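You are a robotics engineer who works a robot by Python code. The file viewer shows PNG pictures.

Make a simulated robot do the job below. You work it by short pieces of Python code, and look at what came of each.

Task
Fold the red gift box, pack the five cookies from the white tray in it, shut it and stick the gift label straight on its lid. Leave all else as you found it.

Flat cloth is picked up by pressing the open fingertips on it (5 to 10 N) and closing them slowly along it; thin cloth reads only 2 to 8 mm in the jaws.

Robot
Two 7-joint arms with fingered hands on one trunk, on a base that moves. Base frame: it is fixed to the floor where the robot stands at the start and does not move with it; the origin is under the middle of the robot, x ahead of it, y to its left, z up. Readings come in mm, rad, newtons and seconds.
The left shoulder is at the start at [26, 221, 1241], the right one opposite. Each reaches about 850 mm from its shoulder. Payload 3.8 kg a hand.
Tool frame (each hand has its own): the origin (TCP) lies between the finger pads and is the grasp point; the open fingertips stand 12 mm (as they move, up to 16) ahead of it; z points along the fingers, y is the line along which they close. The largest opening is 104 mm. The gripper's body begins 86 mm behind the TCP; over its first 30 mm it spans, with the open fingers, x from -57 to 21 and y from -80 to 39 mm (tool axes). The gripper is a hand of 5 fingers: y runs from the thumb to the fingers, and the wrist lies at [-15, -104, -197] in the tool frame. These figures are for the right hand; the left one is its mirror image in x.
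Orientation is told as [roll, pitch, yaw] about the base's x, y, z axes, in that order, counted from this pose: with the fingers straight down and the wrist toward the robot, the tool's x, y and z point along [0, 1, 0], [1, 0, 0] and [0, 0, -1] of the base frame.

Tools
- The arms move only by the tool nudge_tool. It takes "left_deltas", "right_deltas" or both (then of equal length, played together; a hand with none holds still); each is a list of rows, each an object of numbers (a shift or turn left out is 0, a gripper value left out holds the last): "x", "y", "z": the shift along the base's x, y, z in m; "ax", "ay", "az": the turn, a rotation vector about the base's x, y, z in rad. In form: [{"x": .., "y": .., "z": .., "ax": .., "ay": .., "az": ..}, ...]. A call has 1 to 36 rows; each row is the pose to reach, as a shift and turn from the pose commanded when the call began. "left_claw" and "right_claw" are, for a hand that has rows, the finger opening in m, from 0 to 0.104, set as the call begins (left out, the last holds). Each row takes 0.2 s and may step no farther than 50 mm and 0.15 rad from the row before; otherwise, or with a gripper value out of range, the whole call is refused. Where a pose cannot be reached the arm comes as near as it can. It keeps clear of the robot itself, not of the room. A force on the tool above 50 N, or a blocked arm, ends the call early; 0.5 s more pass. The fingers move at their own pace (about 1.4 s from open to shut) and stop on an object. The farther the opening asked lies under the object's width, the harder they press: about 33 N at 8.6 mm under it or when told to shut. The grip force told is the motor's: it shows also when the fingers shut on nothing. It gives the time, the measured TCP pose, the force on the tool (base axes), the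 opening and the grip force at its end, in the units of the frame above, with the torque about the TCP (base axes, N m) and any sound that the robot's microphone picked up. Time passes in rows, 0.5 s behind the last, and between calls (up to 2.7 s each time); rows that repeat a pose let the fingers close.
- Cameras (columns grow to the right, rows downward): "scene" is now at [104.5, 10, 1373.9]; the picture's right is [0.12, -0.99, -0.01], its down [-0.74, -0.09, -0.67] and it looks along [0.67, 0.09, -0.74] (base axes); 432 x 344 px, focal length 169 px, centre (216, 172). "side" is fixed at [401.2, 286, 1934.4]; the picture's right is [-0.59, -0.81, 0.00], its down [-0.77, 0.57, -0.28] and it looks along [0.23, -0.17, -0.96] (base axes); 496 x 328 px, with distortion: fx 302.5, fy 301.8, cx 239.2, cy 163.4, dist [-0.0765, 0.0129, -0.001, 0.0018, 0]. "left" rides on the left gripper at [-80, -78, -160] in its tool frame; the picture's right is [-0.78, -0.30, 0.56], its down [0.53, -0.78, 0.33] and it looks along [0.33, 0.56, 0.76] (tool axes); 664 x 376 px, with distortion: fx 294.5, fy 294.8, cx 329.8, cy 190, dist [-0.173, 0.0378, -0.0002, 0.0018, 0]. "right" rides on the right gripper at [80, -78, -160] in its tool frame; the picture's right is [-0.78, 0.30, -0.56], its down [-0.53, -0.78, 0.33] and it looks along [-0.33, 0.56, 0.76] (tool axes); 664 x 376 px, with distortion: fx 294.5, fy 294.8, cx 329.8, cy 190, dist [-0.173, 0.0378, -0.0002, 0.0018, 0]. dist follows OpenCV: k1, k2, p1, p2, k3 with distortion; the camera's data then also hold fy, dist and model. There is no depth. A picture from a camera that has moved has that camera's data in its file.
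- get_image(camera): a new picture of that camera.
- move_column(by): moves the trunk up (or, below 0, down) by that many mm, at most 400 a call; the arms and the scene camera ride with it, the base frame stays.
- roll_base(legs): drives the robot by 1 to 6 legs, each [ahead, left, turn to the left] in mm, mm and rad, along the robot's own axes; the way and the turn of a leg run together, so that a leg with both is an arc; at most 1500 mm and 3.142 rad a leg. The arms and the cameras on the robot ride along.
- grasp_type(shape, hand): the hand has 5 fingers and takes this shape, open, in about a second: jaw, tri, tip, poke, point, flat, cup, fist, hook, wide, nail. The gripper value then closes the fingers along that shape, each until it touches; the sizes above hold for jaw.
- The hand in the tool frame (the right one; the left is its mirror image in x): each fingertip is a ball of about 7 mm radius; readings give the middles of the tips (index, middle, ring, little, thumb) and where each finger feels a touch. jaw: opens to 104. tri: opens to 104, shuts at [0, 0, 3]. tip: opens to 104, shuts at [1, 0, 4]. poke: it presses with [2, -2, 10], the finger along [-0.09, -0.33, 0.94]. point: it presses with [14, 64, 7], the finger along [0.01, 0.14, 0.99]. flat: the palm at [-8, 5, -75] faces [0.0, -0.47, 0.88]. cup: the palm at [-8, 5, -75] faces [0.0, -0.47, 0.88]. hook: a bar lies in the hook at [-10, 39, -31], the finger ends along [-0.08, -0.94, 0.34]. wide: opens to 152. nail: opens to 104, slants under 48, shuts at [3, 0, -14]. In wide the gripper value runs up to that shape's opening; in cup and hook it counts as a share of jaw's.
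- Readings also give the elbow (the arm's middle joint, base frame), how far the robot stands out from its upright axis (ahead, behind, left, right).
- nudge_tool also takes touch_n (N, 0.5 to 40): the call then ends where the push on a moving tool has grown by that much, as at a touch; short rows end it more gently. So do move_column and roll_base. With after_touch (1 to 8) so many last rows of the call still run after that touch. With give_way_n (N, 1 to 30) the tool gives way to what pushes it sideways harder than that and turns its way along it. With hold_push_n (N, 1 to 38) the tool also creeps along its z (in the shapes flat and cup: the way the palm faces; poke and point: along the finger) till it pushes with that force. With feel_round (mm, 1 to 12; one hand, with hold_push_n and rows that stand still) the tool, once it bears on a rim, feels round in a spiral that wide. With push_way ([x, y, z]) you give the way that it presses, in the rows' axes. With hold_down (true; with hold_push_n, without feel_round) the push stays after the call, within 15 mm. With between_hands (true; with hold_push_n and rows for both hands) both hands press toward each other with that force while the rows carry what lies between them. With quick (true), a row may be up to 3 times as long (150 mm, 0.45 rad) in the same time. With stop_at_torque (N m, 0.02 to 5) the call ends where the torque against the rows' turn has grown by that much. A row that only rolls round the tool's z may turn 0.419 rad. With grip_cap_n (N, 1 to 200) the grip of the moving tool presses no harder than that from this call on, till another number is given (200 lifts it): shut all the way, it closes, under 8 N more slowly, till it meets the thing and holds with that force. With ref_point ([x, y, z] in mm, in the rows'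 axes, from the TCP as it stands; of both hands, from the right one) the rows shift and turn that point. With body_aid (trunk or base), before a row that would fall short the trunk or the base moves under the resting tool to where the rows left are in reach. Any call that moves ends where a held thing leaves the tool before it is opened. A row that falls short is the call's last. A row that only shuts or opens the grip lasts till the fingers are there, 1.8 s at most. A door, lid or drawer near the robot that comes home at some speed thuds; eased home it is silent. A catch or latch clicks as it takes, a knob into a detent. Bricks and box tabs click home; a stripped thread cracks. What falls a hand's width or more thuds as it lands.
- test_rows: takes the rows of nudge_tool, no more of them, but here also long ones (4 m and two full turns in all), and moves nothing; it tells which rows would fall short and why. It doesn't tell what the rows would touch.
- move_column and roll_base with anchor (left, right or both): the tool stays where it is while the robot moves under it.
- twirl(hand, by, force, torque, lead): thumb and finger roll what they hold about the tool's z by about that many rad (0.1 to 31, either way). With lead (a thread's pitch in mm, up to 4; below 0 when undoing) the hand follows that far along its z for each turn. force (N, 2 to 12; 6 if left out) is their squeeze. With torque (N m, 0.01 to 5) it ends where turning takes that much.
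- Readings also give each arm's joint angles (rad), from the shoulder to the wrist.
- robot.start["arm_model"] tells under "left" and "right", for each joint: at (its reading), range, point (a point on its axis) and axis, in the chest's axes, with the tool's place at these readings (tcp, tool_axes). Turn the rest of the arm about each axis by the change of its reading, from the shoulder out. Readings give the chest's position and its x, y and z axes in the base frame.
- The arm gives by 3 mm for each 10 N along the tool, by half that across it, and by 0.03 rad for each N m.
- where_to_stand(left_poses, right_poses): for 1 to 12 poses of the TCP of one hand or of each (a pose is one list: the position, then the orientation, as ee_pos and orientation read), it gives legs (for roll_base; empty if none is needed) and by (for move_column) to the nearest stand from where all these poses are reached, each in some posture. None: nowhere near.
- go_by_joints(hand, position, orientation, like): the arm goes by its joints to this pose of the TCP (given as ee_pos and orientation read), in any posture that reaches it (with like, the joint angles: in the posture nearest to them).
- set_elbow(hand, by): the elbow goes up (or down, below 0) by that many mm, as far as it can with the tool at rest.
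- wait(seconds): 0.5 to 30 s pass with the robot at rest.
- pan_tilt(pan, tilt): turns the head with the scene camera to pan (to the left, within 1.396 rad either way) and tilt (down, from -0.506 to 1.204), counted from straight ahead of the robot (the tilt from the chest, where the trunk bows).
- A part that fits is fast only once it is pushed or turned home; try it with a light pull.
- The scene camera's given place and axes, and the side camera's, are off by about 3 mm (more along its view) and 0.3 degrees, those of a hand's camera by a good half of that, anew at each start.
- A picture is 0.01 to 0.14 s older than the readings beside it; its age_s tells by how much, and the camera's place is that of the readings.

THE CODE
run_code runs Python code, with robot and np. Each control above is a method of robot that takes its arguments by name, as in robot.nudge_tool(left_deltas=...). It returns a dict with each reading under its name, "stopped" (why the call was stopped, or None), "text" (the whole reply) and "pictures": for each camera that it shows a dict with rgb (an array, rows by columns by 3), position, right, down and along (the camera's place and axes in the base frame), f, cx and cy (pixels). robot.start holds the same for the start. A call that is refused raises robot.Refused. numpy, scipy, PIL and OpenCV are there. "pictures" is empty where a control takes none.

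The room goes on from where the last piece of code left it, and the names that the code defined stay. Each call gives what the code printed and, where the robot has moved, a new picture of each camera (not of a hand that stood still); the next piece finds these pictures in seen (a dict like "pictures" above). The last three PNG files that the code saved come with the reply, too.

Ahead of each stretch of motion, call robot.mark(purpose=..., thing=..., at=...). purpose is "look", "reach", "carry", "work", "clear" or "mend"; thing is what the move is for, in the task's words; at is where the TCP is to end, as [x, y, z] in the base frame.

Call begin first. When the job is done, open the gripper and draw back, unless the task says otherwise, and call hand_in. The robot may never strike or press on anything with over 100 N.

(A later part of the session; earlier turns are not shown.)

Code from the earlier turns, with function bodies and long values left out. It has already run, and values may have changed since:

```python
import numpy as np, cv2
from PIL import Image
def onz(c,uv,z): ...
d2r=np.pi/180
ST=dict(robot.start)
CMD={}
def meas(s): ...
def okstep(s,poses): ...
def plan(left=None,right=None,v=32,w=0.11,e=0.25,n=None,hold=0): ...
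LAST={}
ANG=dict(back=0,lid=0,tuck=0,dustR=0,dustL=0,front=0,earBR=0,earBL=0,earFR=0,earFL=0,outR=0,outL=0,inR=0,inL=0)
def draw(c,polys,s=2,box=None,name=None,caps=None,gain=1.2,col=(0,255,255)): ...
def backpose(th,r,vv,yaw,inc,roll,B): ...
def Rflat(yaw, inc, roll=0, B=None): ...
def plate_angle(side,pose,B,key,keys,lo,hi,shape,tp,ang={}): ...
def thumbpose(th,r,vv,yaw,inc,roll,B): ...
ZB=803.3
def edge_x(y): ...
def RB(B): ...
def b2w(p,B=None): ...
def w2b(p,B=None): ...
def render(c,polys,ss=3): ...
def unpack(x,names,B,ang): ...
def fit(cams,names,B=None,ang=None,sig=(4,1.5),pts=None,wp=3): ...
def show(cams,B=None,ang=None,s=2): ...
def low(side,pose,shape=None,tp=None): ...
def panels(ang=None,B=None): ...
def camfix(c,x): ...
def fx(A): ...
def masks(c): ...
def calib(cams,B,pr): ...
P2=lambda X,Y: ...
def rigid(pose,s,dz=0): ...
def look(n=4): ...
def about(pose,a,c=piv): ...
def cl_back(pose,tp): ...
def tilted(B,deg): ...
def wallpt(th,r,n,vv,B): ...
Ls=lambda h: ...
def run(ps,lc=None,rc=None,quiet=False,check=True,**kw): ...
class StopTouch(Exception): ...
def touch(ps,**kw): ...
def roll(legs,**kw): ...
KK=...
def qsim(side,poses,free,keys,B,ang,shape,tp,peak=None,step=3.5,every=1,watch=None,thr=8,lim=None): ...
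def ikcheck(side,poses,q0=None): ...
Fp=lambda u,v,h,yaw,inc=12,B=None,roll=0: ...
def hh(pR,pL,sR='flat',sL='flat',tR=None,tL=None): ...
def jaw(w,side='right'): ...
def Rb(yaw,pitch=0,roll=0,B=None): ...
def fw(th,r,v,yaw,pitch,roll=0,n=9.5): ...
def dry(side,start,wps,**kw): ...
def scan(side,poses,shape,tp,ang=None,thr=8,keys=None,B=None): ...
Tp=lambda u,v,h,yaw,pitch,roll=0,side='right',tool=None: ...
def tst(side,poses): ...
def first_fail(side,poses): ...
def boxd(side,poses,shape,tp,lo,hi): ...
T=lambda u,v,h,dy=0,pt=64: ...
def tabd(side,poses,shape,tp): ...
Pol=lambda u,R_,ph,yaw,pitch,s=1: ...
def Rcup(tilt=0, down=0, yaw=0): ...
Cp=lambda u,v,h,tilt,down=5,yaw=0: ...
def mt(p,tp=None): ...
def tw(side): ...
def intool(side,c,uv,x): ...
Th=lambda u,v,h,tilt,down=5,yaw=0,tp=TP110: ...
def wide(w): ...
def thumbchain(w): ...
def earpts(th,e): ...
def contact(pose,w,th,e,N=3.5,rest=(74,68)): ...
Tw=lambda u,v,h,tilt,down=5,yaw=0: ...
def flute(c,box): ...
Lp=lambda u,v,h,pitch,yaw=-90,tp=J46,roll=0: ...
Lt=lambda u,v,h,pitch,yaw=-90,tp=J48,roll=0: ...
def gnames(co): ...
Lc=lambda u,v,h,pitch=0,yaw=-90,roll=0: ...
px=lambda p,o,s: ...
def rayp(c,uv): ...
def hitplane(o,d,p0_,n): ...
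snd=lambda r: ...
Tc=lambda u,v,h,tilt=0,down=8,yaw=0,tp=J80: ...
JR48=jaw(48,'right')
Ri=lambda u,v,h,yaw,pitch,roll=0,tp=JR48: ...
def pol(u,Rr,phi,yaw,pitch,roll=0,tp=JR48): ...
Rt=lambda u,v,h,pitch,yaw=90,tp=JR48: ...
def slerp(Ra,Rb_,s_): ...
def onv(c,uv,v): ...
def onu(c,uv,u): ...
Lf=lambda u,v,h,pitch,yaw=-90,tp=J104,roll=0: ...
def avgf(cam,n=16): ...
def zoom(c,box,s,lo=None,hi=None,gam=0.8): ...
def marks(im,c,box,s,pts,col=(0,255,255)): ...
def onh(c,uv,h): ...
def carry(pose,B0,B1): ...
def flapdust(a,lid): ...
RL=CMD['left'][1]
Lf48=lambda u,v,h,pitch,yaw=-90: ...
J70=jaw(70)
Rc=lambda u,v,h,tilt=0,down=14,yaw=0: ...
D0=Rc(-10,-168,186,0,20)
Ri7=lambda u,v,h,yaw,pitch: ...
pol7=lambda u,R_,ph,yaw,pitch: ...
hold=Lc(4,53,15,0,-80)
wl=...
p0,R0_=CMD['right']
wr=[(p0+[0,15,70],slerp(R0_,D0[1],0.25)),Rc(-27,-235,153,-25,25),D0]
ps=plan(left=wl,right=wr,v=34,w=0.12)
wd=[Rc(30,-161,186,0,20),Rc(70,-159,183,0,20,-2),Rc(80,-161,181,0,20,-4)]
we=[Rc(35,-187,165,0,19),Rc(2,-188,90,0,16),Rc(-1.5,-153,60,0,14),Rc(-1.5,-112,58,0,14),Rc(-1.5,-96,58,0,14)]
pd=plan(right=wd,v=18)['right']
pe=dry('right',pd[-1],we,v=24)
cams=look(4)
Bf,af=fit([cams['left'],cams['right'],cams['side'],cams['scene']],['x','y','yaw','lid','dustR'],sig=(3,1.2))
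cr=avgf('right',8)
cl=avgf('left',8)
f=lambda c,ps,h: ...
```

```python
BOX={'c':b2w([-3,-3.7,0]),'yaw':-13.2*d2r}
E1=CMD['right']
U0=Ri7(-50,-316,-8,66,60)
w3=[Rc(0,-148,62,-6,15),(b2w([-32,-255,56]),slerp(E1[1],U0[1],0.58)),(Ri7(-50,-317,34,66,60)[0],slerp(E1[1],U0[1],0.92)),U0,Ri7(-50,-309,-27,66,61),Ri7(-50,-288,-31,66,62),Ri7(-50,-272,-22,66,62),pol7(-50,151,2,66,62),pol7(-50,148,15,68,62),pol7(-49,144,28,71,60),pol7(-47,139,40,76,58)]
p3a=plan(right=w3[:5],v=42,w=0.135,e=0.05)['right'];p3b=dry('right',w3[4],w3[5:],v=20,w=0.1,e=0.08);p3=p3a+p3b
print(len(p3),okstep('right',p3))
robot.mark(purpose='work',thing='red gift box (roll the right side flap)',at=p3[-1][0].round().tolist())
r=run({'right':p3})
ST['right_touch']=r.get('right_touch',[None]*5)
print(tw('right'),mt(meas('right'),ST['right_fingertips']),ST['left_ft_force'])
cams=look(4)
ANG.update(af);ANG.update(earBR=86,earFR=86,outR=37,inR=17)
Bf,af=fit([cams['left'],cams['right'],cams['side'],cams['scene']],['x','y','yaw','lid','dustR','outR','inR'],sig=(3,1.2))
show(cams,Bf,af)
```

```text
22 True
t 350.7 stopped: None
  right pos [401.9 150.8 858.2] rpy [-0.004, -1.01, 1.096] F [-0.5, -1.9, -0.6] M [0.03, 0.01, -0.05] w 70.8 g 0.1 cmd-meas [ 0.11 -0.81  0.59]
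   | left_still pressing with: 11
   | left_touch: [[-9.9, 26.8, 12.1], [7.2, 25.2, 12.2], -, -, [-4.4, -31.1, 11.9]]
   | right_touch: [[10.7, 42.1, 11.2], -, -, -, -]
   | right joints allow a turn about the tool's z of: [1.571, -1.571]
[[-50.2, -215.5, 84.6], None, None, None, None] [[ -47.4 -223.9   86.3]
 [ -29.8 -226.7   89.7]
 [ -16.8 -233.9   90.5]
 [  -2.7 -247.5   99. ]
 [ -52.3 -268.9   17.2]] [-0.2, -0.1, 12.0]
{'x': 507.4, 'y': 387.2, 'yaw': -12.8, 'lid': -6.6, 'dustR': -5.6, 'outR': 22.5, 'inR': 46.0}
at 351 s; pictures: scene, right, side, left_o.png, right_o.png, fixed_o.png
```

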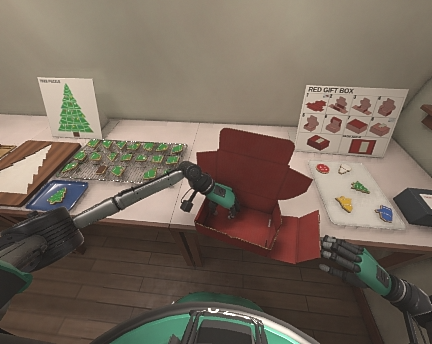

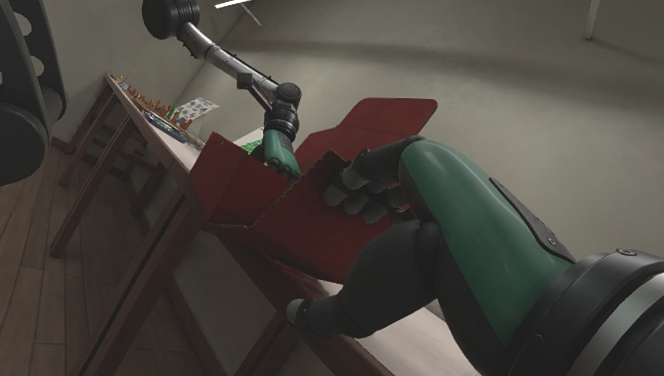

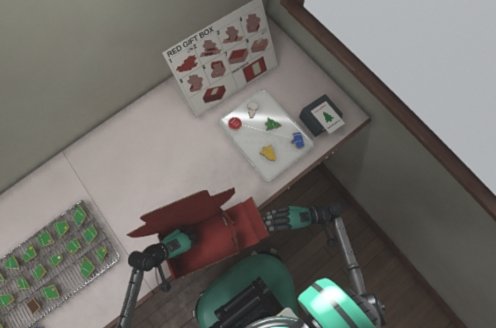

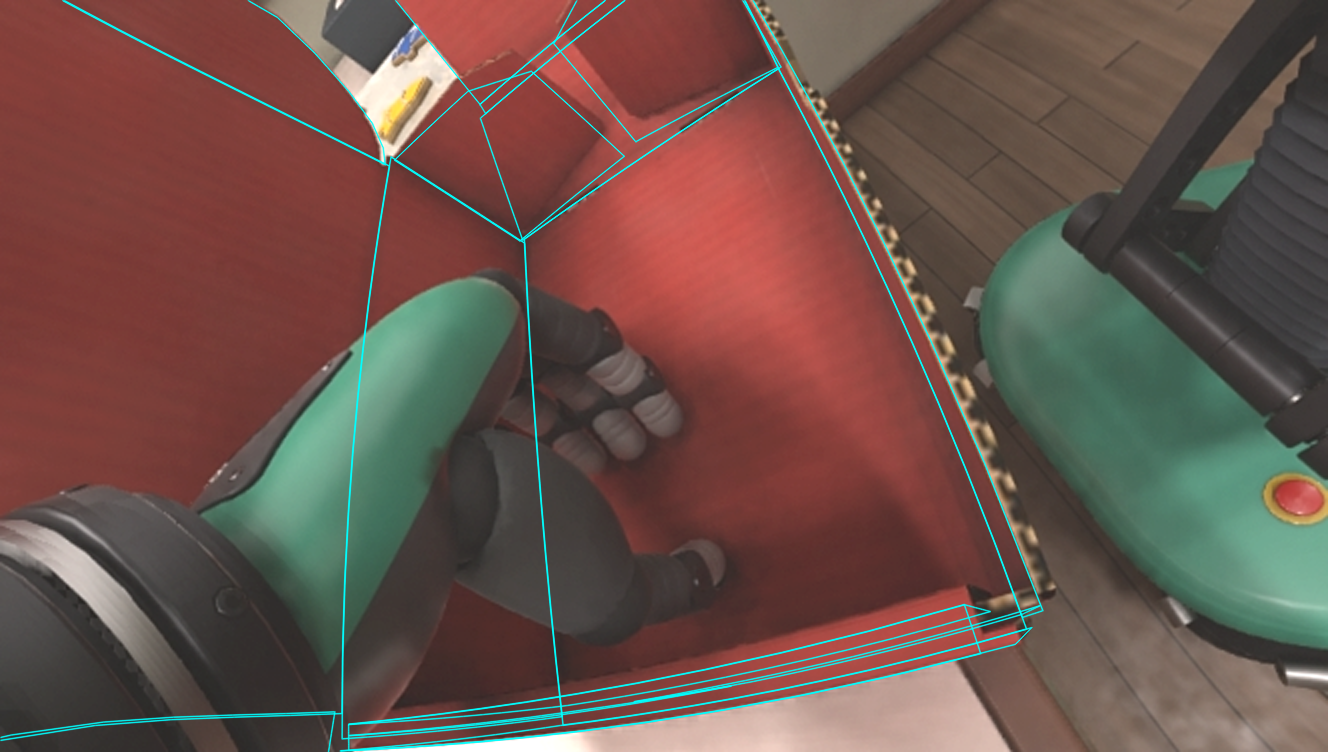

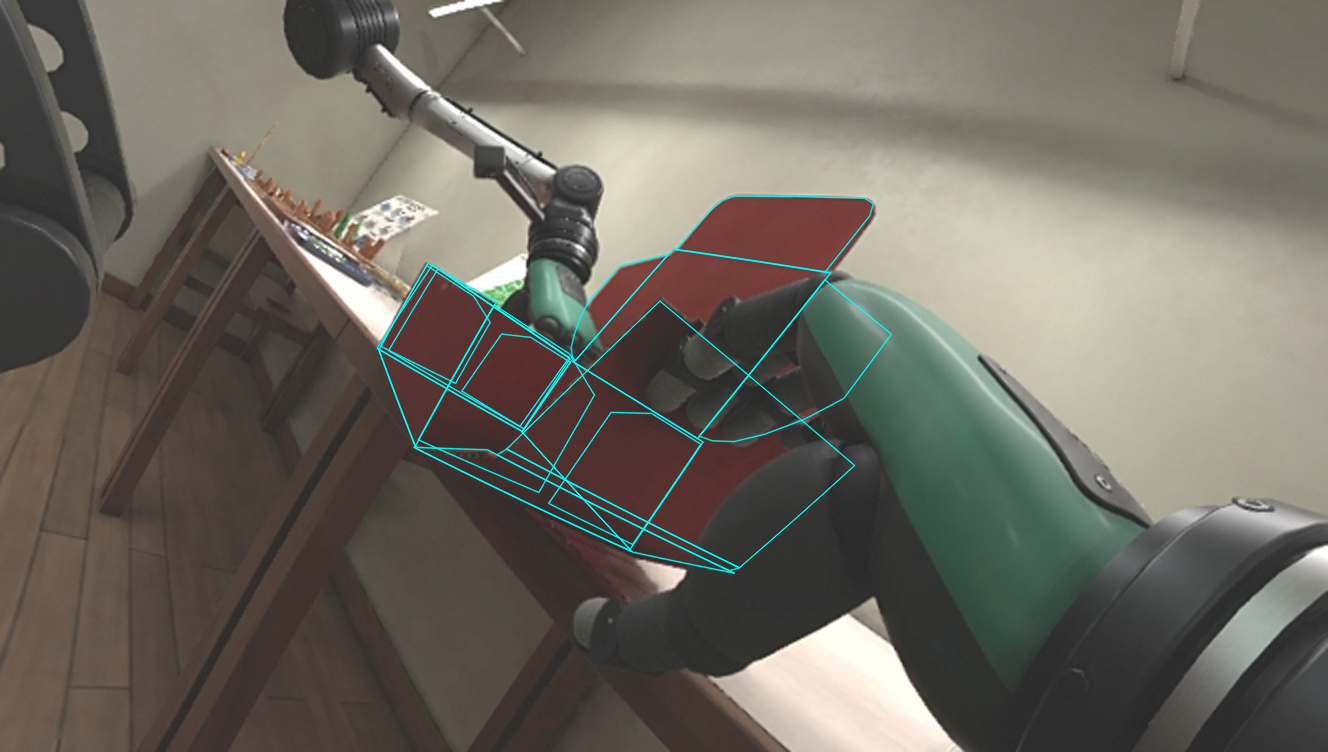

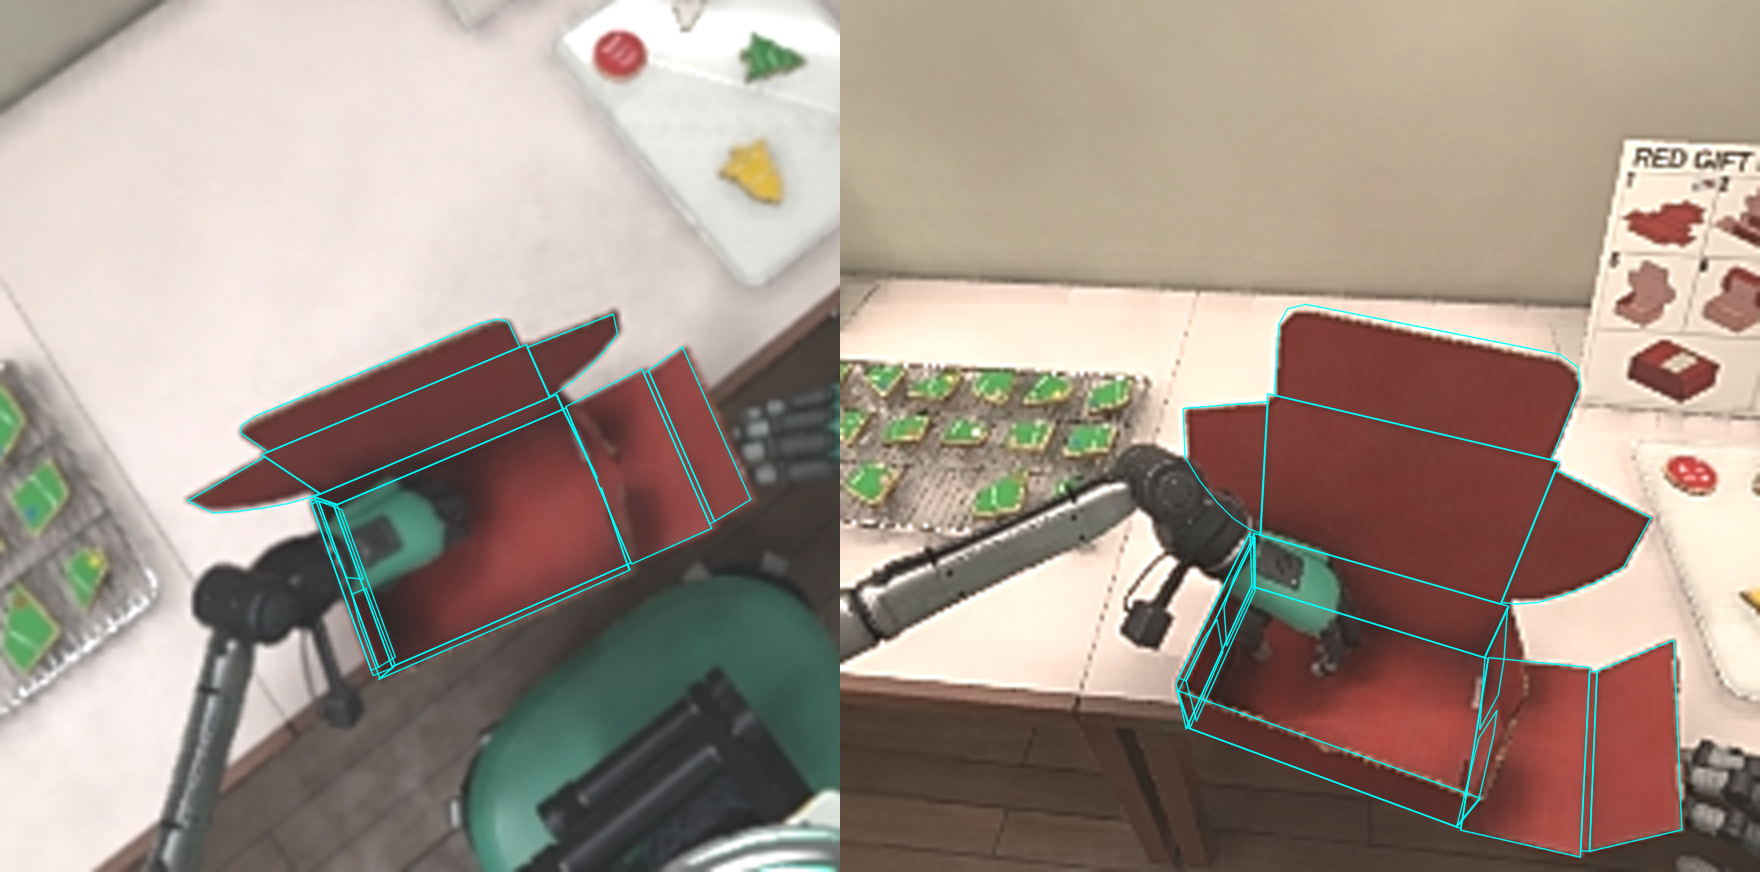

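```python
ANG.update(lid=-6.5,dustR=-5,outR=22.5,inR=46,earBR=72,earFR=75)
Rt7=lambda u,v,h,pitch,yaw=90:Rt(u,v,h,pitch,yaw,tp=J70)
w4=[Rt7(-30,-232,13,70,79),Rt7(-16,-203,14,76,81),Rt7(-10,-188,24,76,82),Rt7(-6,-176,41,71,84),Rt7(-1,-152,61,62,87),Rt7(2,-130,71,52,90)]
p4=plan(right=w4,v=16,w=0.07)['right'];print(len(p4),tst('right',p4))
print([tabd('right',[p],'wide',J70) for p in p4])
k0=dict(KK);KK['outR']=0.4;KK['inR']=0.1
o4,rest=qsim('right',p4,['outR','inR'],['outR','brR','inR'],BOX,{'outR':22,'inR':40},'wide',J70,thr=10,watch=['dustR','lid','outR','inR','brR','base','front','back'],peak={'outR':22,'inR':46})
KK.update(k0)
print([w2b(panels(a)['inR'])[1].round().tolist() for a in o4])
```

```text
15 ok
[73.9, 68.2, 60.4, 50.2, 38.9, 27.9, 24.7, 30.5, 39.5, 48.0, 54.8, 59.3, 62.5, 64.4, 65.2]
0 {'outR': 15, 'inR': 44} {'inR': (-2, 54)} low None
1 {'outR': 17, 'inR': 36} {'inR': (1, 54)} low None
2 {'outR': 19, 'inR': 34} {'inR': (1, 53)} low 93
3 {'outR': 19, 'inR': 35} {'inR': (1, 52)} low 88
4 {'outR': 17, 'inR': 42} {'inR': (1, 1)} low 74
5 {'outR': 13, 'inR': 55} {'outR': (0, 69), 'inR': (0, 2), 'brR': (0, 69)} low 52
6 {'outR': 19, 'inR': 55} {'outR': (-3, 68), 'inR': (-4, 2), 'brR': (-3, 68)} low 39
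7 {'outR': 29, 'inR': 49} {'outR': (-4, 69), 'inR': (-5, 32), 'brR': (-2, 67)} low 26
8 {'outR': 40, 'inR': 40} {'outR': (-5, 69), 'inR': (-6, 32), 'brR': (-1, 67)} low 38
9 {'outR': 52, 'inR': 30} {'outR': (-5, 69), 'inR': (-8, 16), 'brR': (1, 67)} low 47
10 {'outR': 75, 'inR': -5} {'inR': (-9, 16)} low 55
11 {'outR': 81, 'inR': -6} {'outR': (9, 69), 'inR': (-9, 16)} low 59
12 {'outR': 92, 'inR': -20} {'inR': (-8, 16)} low 63
13 {'outR': 91, 'inR': -10} {'outR': (9, 69), 'inR': (-8, 16)} low 64
14 {'outR': 90, 'inR': -6} {'outR': (5, 69), 'inR': (-8, 16)} low 65
[[-71.0, -246.0, 96.0], [-71.0, -253.0, 93.0], [-71.0, -253.0, 95.0], [-71.0, -251.0, 97.0], [-71.0, -246.0, 98.0], [-71.0, -234.0, 99.0], [-71.0, -224.0, 111.0], [-71.0, -212.0, 126.0], [-71.0, -199.0, 140.0], [-71.0, -184.0, 153.0], [-71.0, -169.0, 164.0], [-71.0, -153.0, 169.0], [-71.0, -140.0, 168.0], [-71.0, -131.0, 171.0], [-71.0, -125.0, 172.0]]
at 351 s; pictures: scene, side
```

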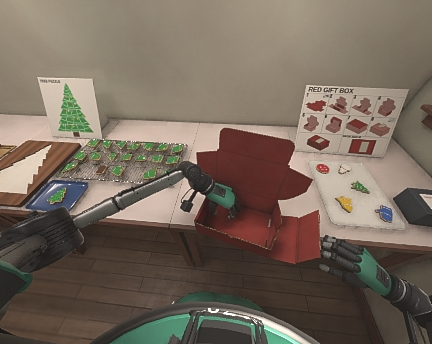

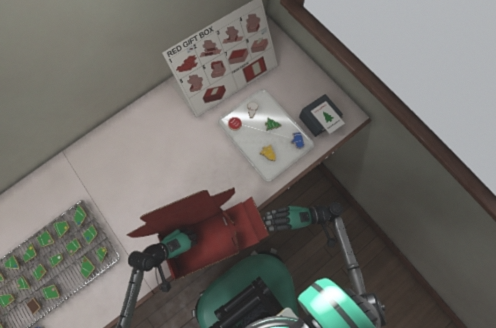

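```python
w4=[Rt(-34,-236,24,62,80),Rt(-20,-205,19,65,83),Rt(-12,-189,26,65,85),Rt(-7,-176,42,63,86),Rt(-1,-152,61,58,88),Rt(2,-130,71,52,90)]
p4=plan(right=w4,v=15,w=0.07)['right'];print(len(p4),tst('right',p4))
print([tabd('right',[p],'wide',JR48) for p in p4])
tp4=[jaw(max(48,70-8*(i+1))) for i in range(len(p4))]
for ko in(0.5,0.2):
    KK['outR']=ko;KK['inR']=0.1
    o4,rest=qsim('right',[CMD['right']]+p4,['outR','inR'],['outR','brR','inR'],BOX,{'outR':22,'inR':44},'wide',[J70]+tp4,thr=6,watch=['dustR','lid','outR','inR','brR','base','front','back'],peak={'outR':22,'inR':46})
    print([w2b(panels(a)['inR'])[1][1:].round().tolist() for a in o4])
KK.update(k0)
```

```text
13 ok
[72.6, 65.4, 56.1, 45.6, 35.7, 29.0, 30.3, 38.7, 46.8, 54.4, 59.8, 63.3, 65.2]
0 {'outR': 23, 'inR': 51} {'inR': (1, 9)} low None
1 {'outR': 23, 'inR': 53} {'inR': (1, 9)} low None
2 {'outR': 23, 'inR': 57} {'inR': (1, 9)} low 86
3 {'outR': 25, 'inR': 64} {'inR': (1, 9)} low 76
4 {'outR': 28, 'inR': 80} {'inR': (1, 9)} low 74
5 {'outR': 28, 'inR': 101} {'inR': (1, 9)} low 63
6 {'outR': 28, 'inR': 112} {'inR': (1, 9)} low 51
7 {'outR': 31, 'inR': 112} {'outR': (1, 69), 'inR': (1, 9), 'brR': (2, 68)} low 24
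8 {'outR': 43, 'inR': 103} {'outR': (1, 69), 'inR': (1, 9), 'brR': (4, 68)} low 36
9 {'outR': 54, 'inR': 93} {'outR': (1, 69), 'inR': (1, 9)} low 46
10 {'outR': 66, 'inR': 84} {'outR': (1, 69), 'inR': (3, 24)} low 54
11 {'outR': 75, 'inR': 84} {'outR': (1, 69)} low 60
12 {'outR': 82, 'inR': 84} {'outR': (1, 69)} low 63
13 {'outR': 87, 'inR': 84} {'outR': (1, 69)} low 65
[[-223.0, 116.0], [-220.0, 116.0], [-213.0, 118.0], [-199.0, 122.0], [-171.0, 123.0], [-143.0, 109.0], [-131.0, 98.0], [-126.0, 99.0], [-113.0, 110.0], [-98.0, 119.0], [-80.0, 124.0], [-60.0, 116.0], [-47.0, 109.0], [-38.0, 103.0]]
0 {'outR': 25, 'inR': 46} {'inR': (1, 9)} low None
1 {'outR': 26, 'inR': 46} {'inR': (1, 9)} low None
2 {'outR': 28, 'inR': 46} {'inR': (1, 9)} low 86
3 {'outR': 33, 'inR': 46} {'inR': (1, 9)} low 76
4 {'outR': 41, 'inR': 46} {'inR': (1, 9)} low 74
5 {'outR': 51, 'inR': 46} {'inR': (1, 9), 'brR': (1, 9)} low 63
6 {'outR': 61, 'inR': 46} {'outR': (2, 9), 'inR': (1, 9), 'brR': (1, 9)} low 51
7 {'outR': 69, 'inR': 46} {'outR': (4, 9), 'inR': (1, 9), 'brR': (1, 9)} low 24
8 {'outR': 73, 'inR': 46} {'inR': (1, 9), 'brR': (3, 9)} low 36
9 {'outR': 78, 'inR': 46} {'inR': (1, 9)} low 46
10 {'outR': 82, 'inR': 47} {'inR': (1, 9)} low 54
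11 {'outR': 83, 'inR': 58} {'inR': (1, 24)} low 60
12 {'outR': 83, 'inR': 64} {'outR': (2, 69), 'inR': (1, 24)} low 63
13 {'outR': 87, 'inR': 60} {'outR': (1, 69), 'inR': (1, 24)} low 65
[[-225.0, 118.0], [-223.0, 119.0], [-218.0, 123.0], [-208.0, 131.0], [-189.0, 142.0], [-163.0, 153.0], [-137.0, 158.0], [-114.0, 159.0], [-103.0, 159.0], [-89.0, 157.0], [-76.0, 153.0], [-63.0, 142.0], [-57.0, 134.0], [-51.0, 135.0]]
at 351 s; pictures: scene, side
```

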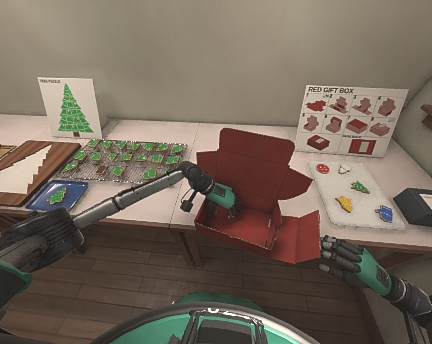

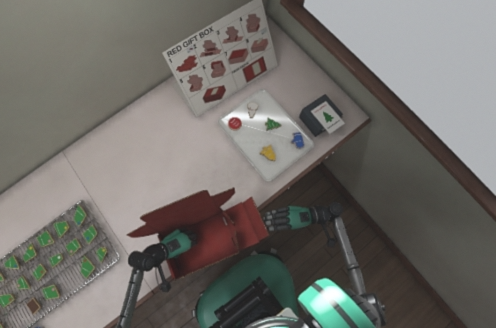

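```python
pa=plan(right=w4[:2]+[Rt(-16,-197,22,65,84)],v=14,w=0.07,e=0.15)['right']
r=run({'right':pa},rc=48)
ST['right_touch']=r.get('right_touch',[None]*5)
print(tw('right'),mt(meas('right'),ST['right_fingertips']),ST['left_ft_force'])
cams=look(4)
Bf,af=fit([cams['left'],cams['right'],cams['side'],cams['scene']],['x','y','yaw','outR','inR'],ang={'outR':45,'inR':75,'earBR':84,'earFR':84},sig=(4,2,1.2))
show(cams,Bf,af)
```

```text
t 352.5 stopped: None
  right pos [449.7 202.9 855.5] rpy [-0.006, -1.139, 1.245] F [-0.5, -1.5, 0.1] M [0.07, 0.02, 0.01] w 49.7 g 0.0 cmd-meas [-1.53  1.93 -0.13]
   | left_still pressing with: 11
   | left_touch: [[-9.5, 28.5, 12.3], [6.3, 25.3, 11.7], -, -, [-2.6, -29.9, 11.8]]
   | right_touch: [[10.0, 37.2, 11.7], -, -, -, -]
   | right joints allow a turn about the tool's z of: [1.571, -1.396]
[[-20.3, -160.3, 81.1], None, None, None, None] [[ -17.3 -169.2   81.3]
 [  -0.8 -172.3   78.7]
 [  14.6 -175.9   80.4]
 [  30.3 -188.9   86.8]
 [ -14.5 -197.6   22.4]] [-0.2, 0.6, 10.0]
{'x': 508.3, 'y': 388.3, 'yaw': -12.3, 'outR': 24.3, 'inR': 102.9}
at 352 s; pictures: scene, right, side, left_o.png, right_o.png, fixed_o.png
```

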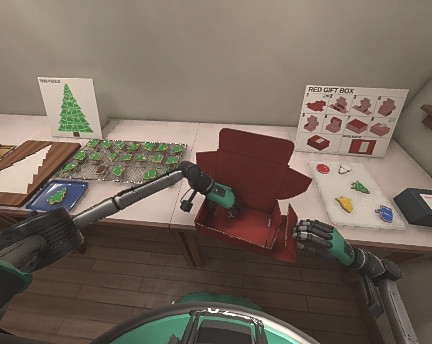

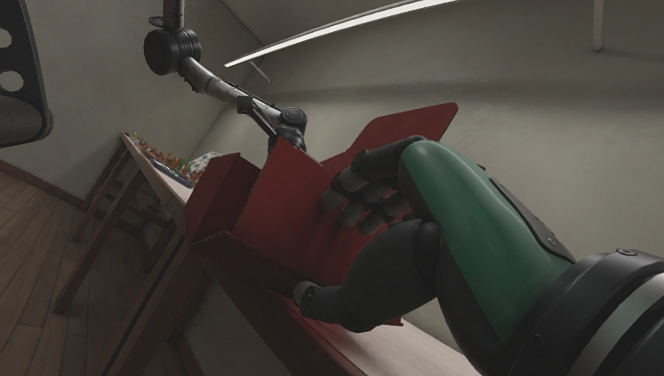

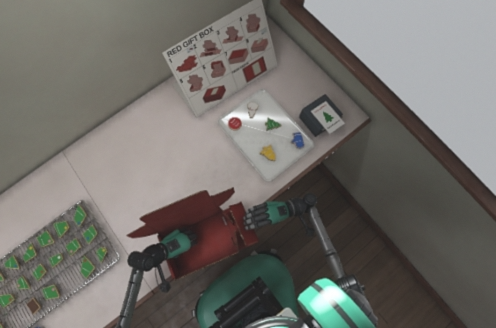

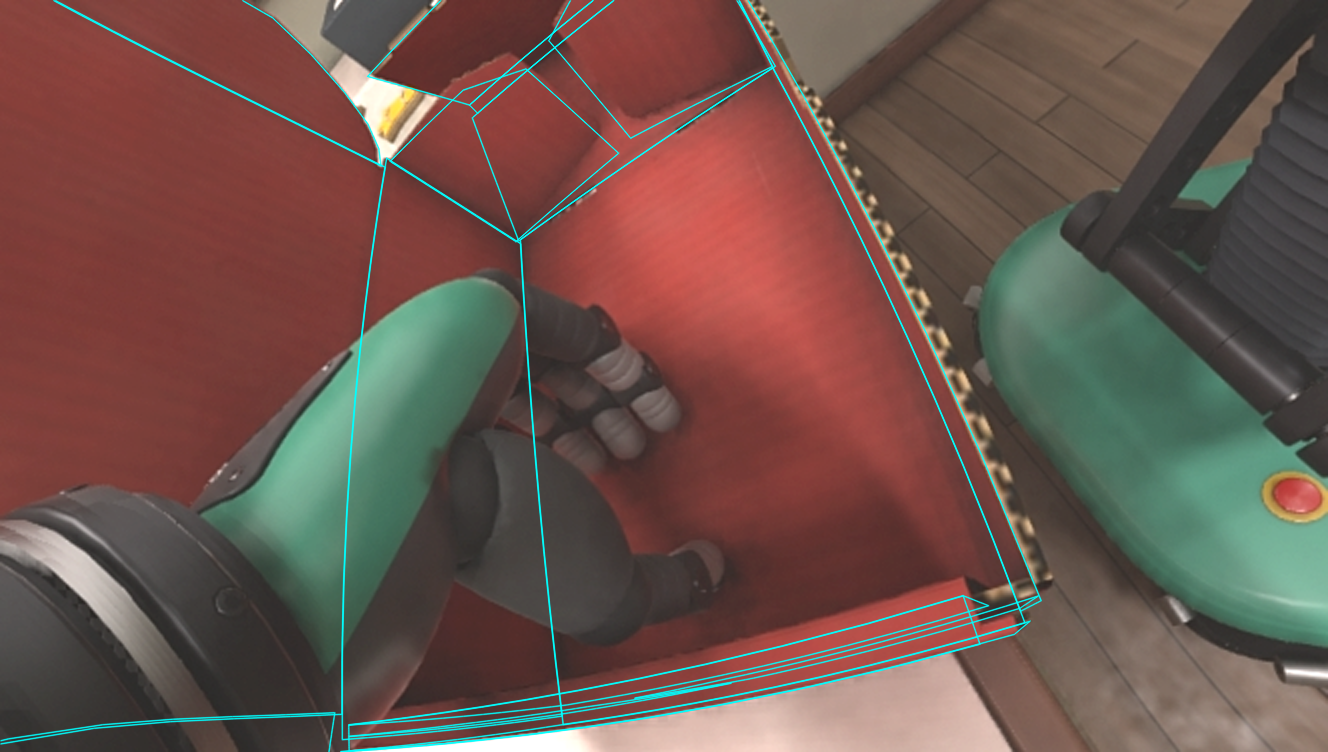

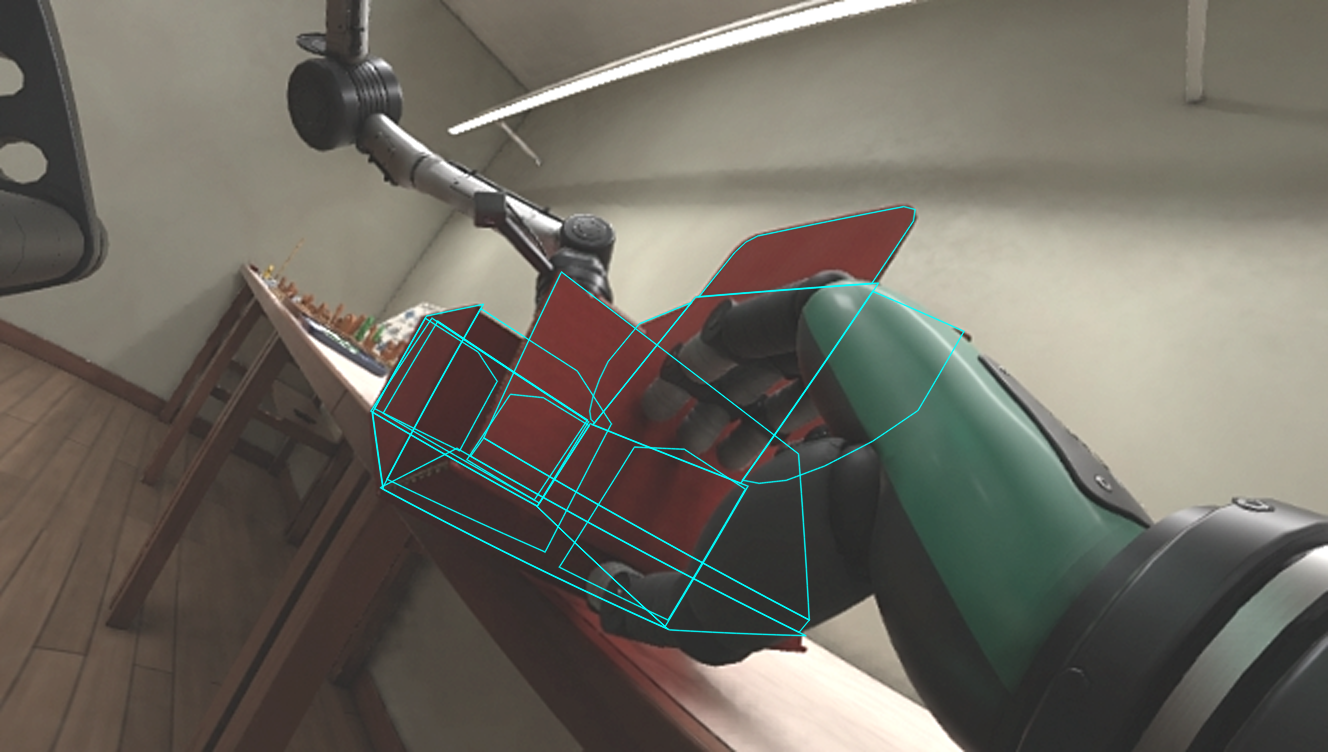

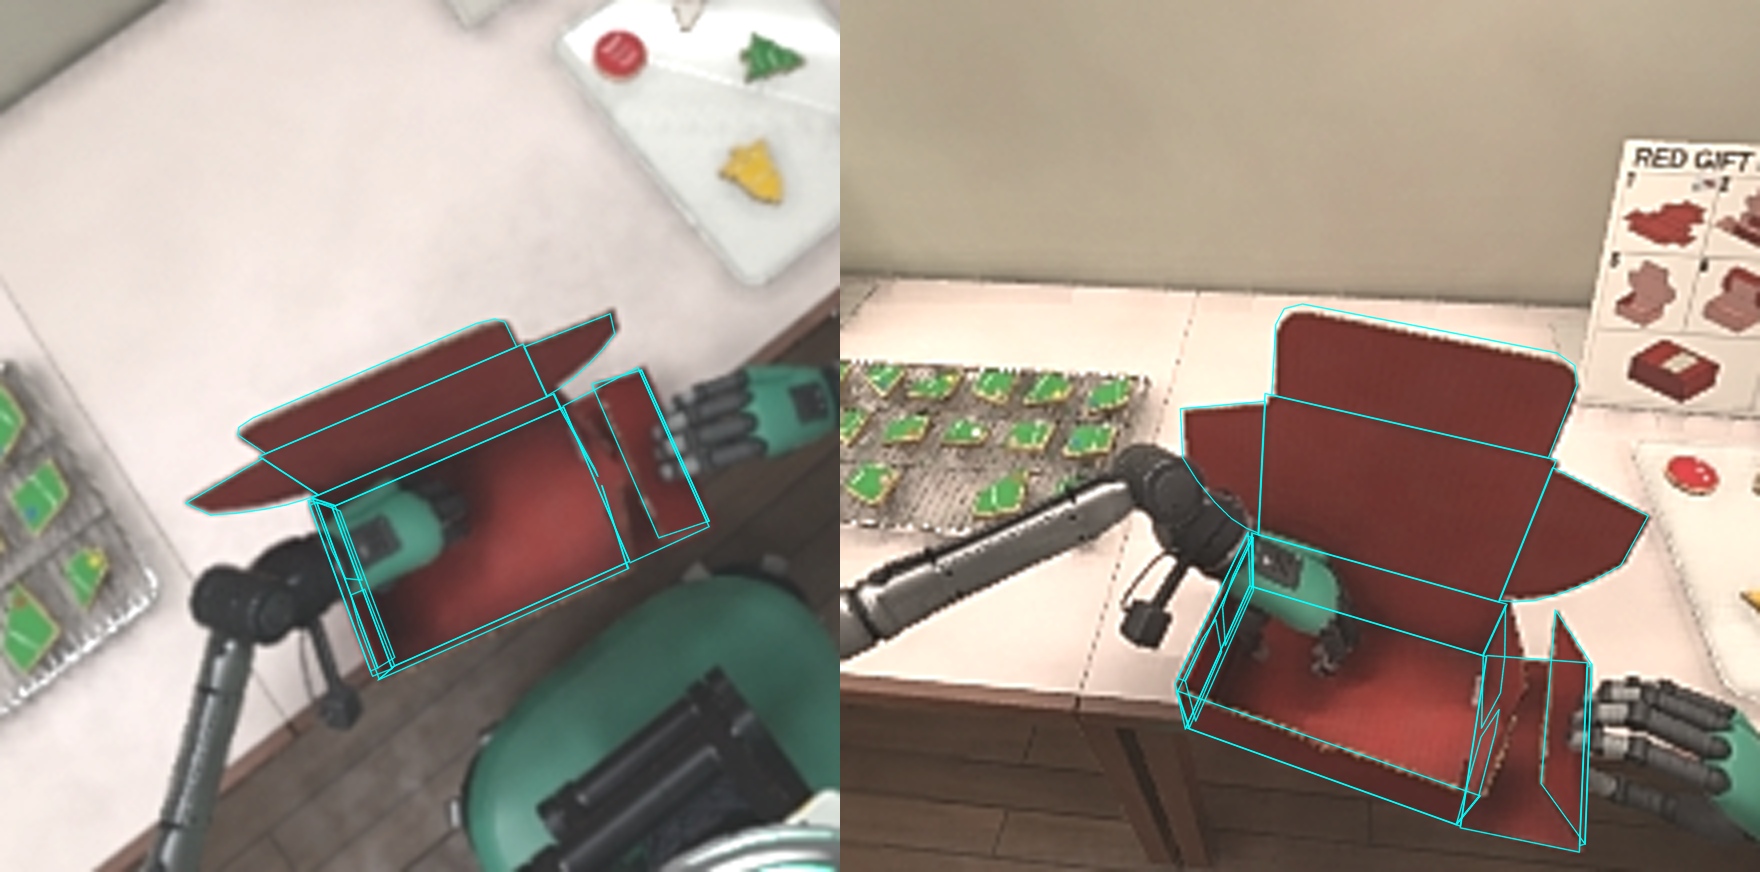

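```python
pb=plan(right=[Rt(-12,-188,27,65,85),Rt(-8,-178,40,63,86)],v=6,w=0.07,e=0.1)
st=touch(pb,touch_n=6.5)
r=LAST;print(st,ST['right_ft_force'],ST['left_ft_force'])
if not st:
    r=run(plan(right=[Rt(-2,-152,61,58,88),Rt(2,-130,71,52,90)],v=14,w=0.07,e=0.15))
    ST['right_touch']=r.get('right_touch',[None]*5)
    print(tw('right'),mt(meas('right'),ST['right_fingertips']),ST['left_ft_force'])
cams=look(4)
Bf,af=fit([cams['left'],cams['right'],cams['side'],cams['scene']],['x','y','yaw','outR','inR'],ang={'outR':45 if st else 85,'inR':85,'earBR':88,'earFR':88},sig=(4,2,1.2))
show(cams,Bf,af)
```

```text
t 354.3 stopped: stopped in row 6 (right hand): the force on the tool changed by as much as was asked; the commanded pose now lies on the row's line, as far along as the tool got
  right pos [457.8 216.4 864.8] rpy [0.01, -1.11, 1.255] F [-1.8, -4.1, -3.6] M [0.02, 0.0, -0.01] w 37.3 g 9.0 cmd-meas [0. 0. 0.]
   | left_still pressing with: 11
   | left_touch: [[-9.8, 22.8, 10.9], [7.5, 25.2, 10.4], -, -, -]
   | right_touch: [[9.0, 22.9, 11.2], -, -, -, [1.0, -21.2, 3.0]]
   | right joints allow a turn about the tool's z of: [1.571, -1.571]
   | stopped in row 6 (right hand): the force on the tool changed by as much as was asked; the commanded pose now lies on the row's line, as far along as the tool got
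True [-1.8, -4.1, -3.6] [2.8, 4.5, 15.0]
{'x': 511.1, 'y': 398.8, 'yaw': -11.6, 'outR': 29.6, 'inR': 103.0}
at 354 s; pictures: scene, right, side, left_o.png, right_o.png, fixed_o.png
```

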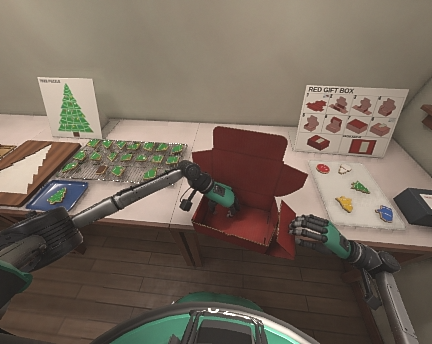

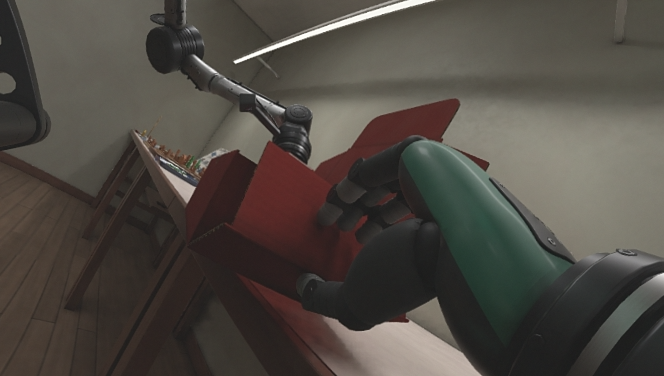

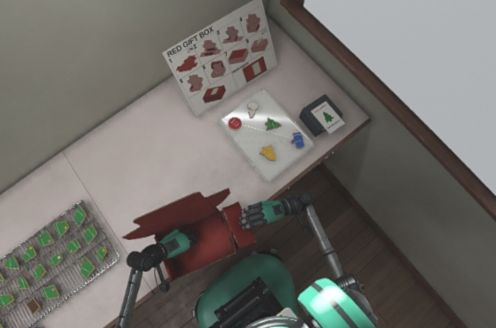

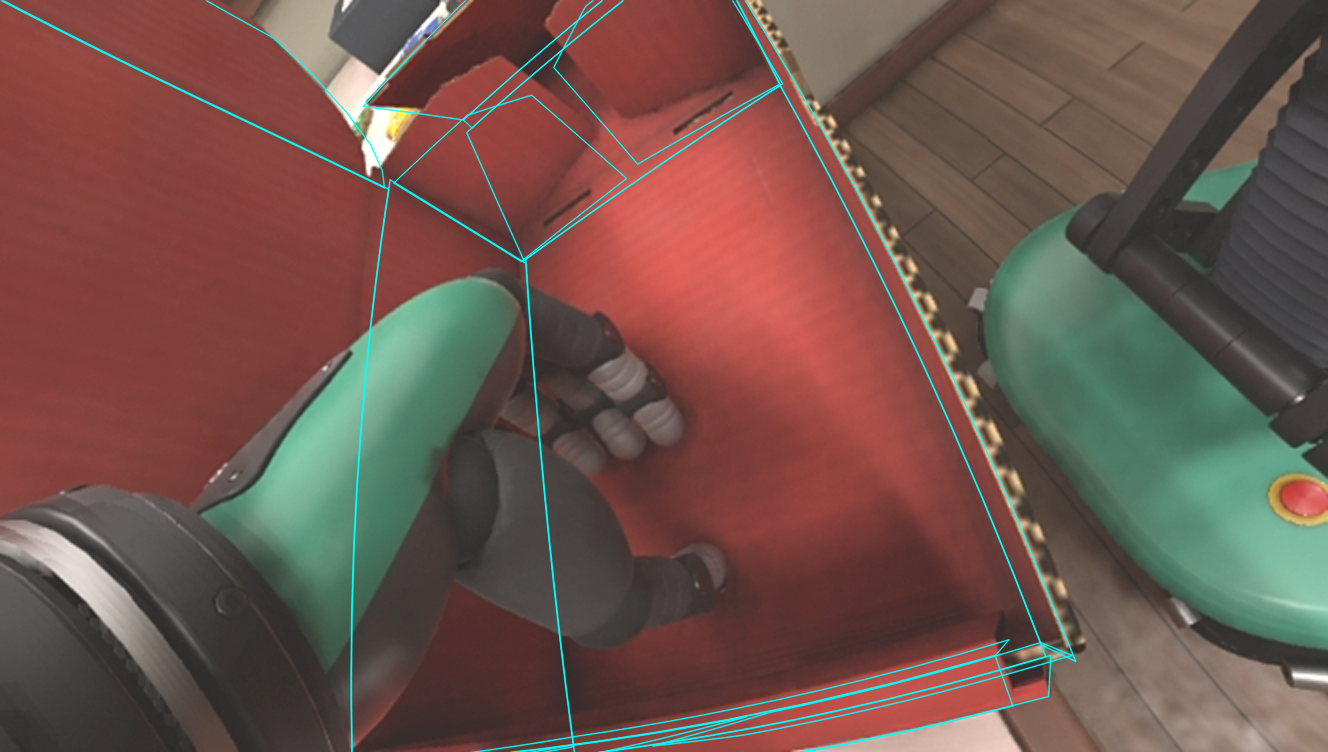

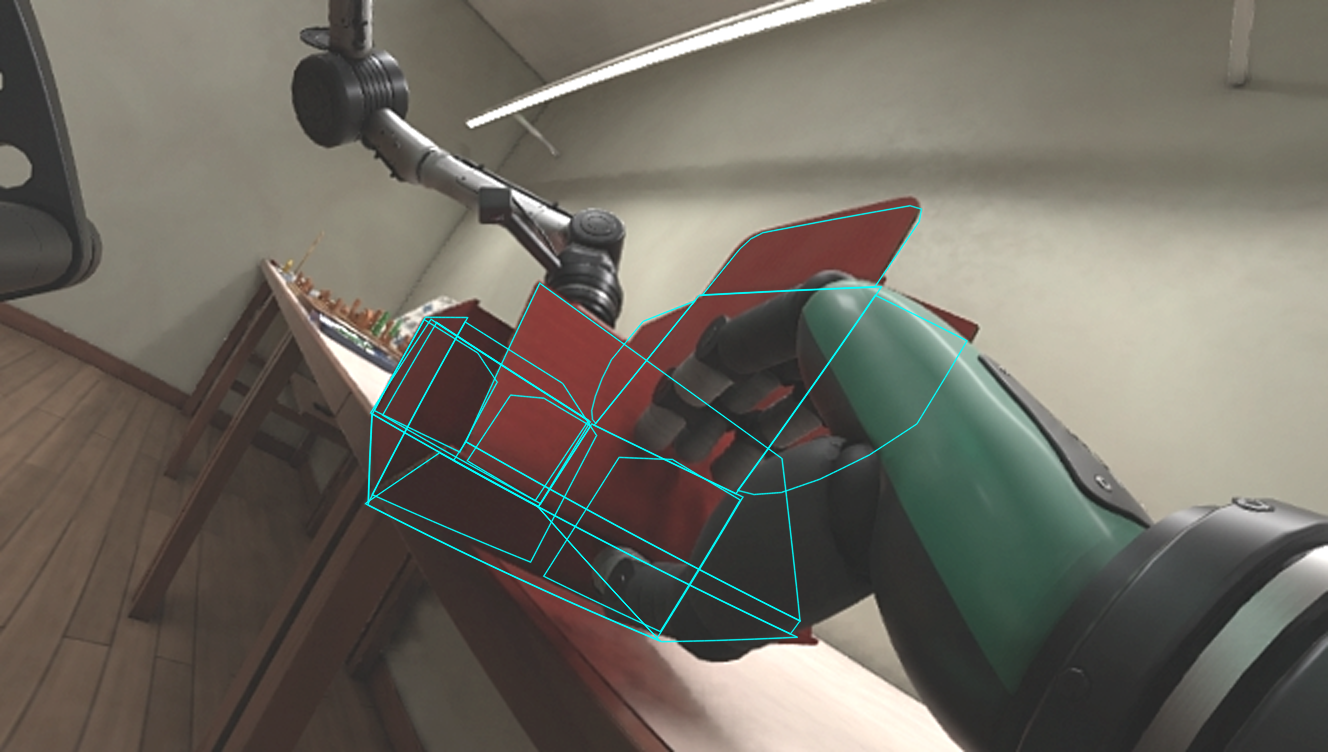

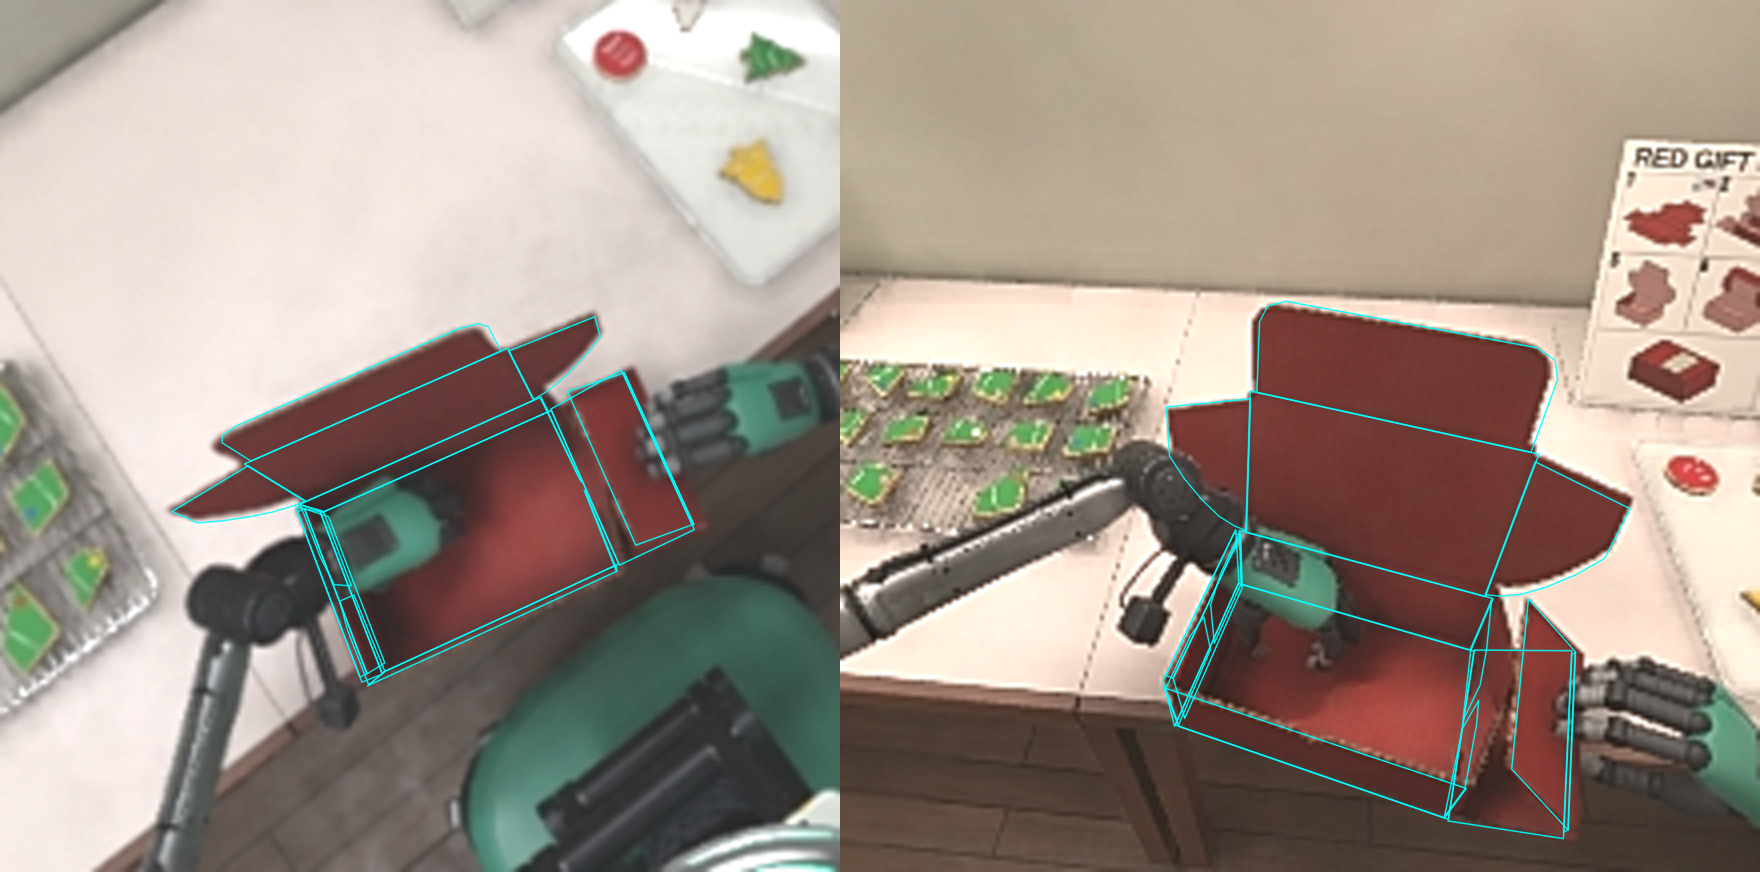

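```python
cl=avgf('left',10);cr=avgf('right',10)
Bf,af=fit([cams['left'],cams['right'],cams['side'],cams['scene']],['x','y','z','yaw','roll','outR','inR','earBR'],B=Bf,ang={'outR':27,'inR':103,'earBR':70,'earFR':72},sig=(2,1.0))
print(Bf)
bxl=(170,0,400,150)
a=zoom(cl,bxl,6,10,120);b=draw(cl,panels(af,Bf),6,box=bxl,gain=2.0)
Image.fromarray(a).save('a.png');Image.fromarray(b).save('b.png')
Image.fromarray(draw(cr,panels(af,Bf),4,box=(170,120,430,340),gain=3.0)).save('c.png')
print(ST['right_fingertips'],ST['right_touch'],ST['right_grip_width'])
```

```text
{'x': 510.6, 'y': 397.1, 'z': 802.8, 'yaw': -11.7, 'roll': -1.2, 'outR': 28.5, 'inR': 105.0, 'earBR': 37.3}
{'c': array([510.65, 397.14, 802.84]), 'yaw': np.float64(-0.20480580811064553), 'roll': np.float64(-0.021514726064272488)}
[[4.7, 21.5, 3.1], [-10.5, 25.9, 4.1], [-26.6, 23.6, 0.3], [-43.0, 26.0, -12.4], [0.8, -27.1, 3.0]] [[9.0, 22.9, 11.2], None, None, None, [1.0, -21.2, 3.0]] 37.3
at 354 s; pictures: a.png, b.png, c.png
```

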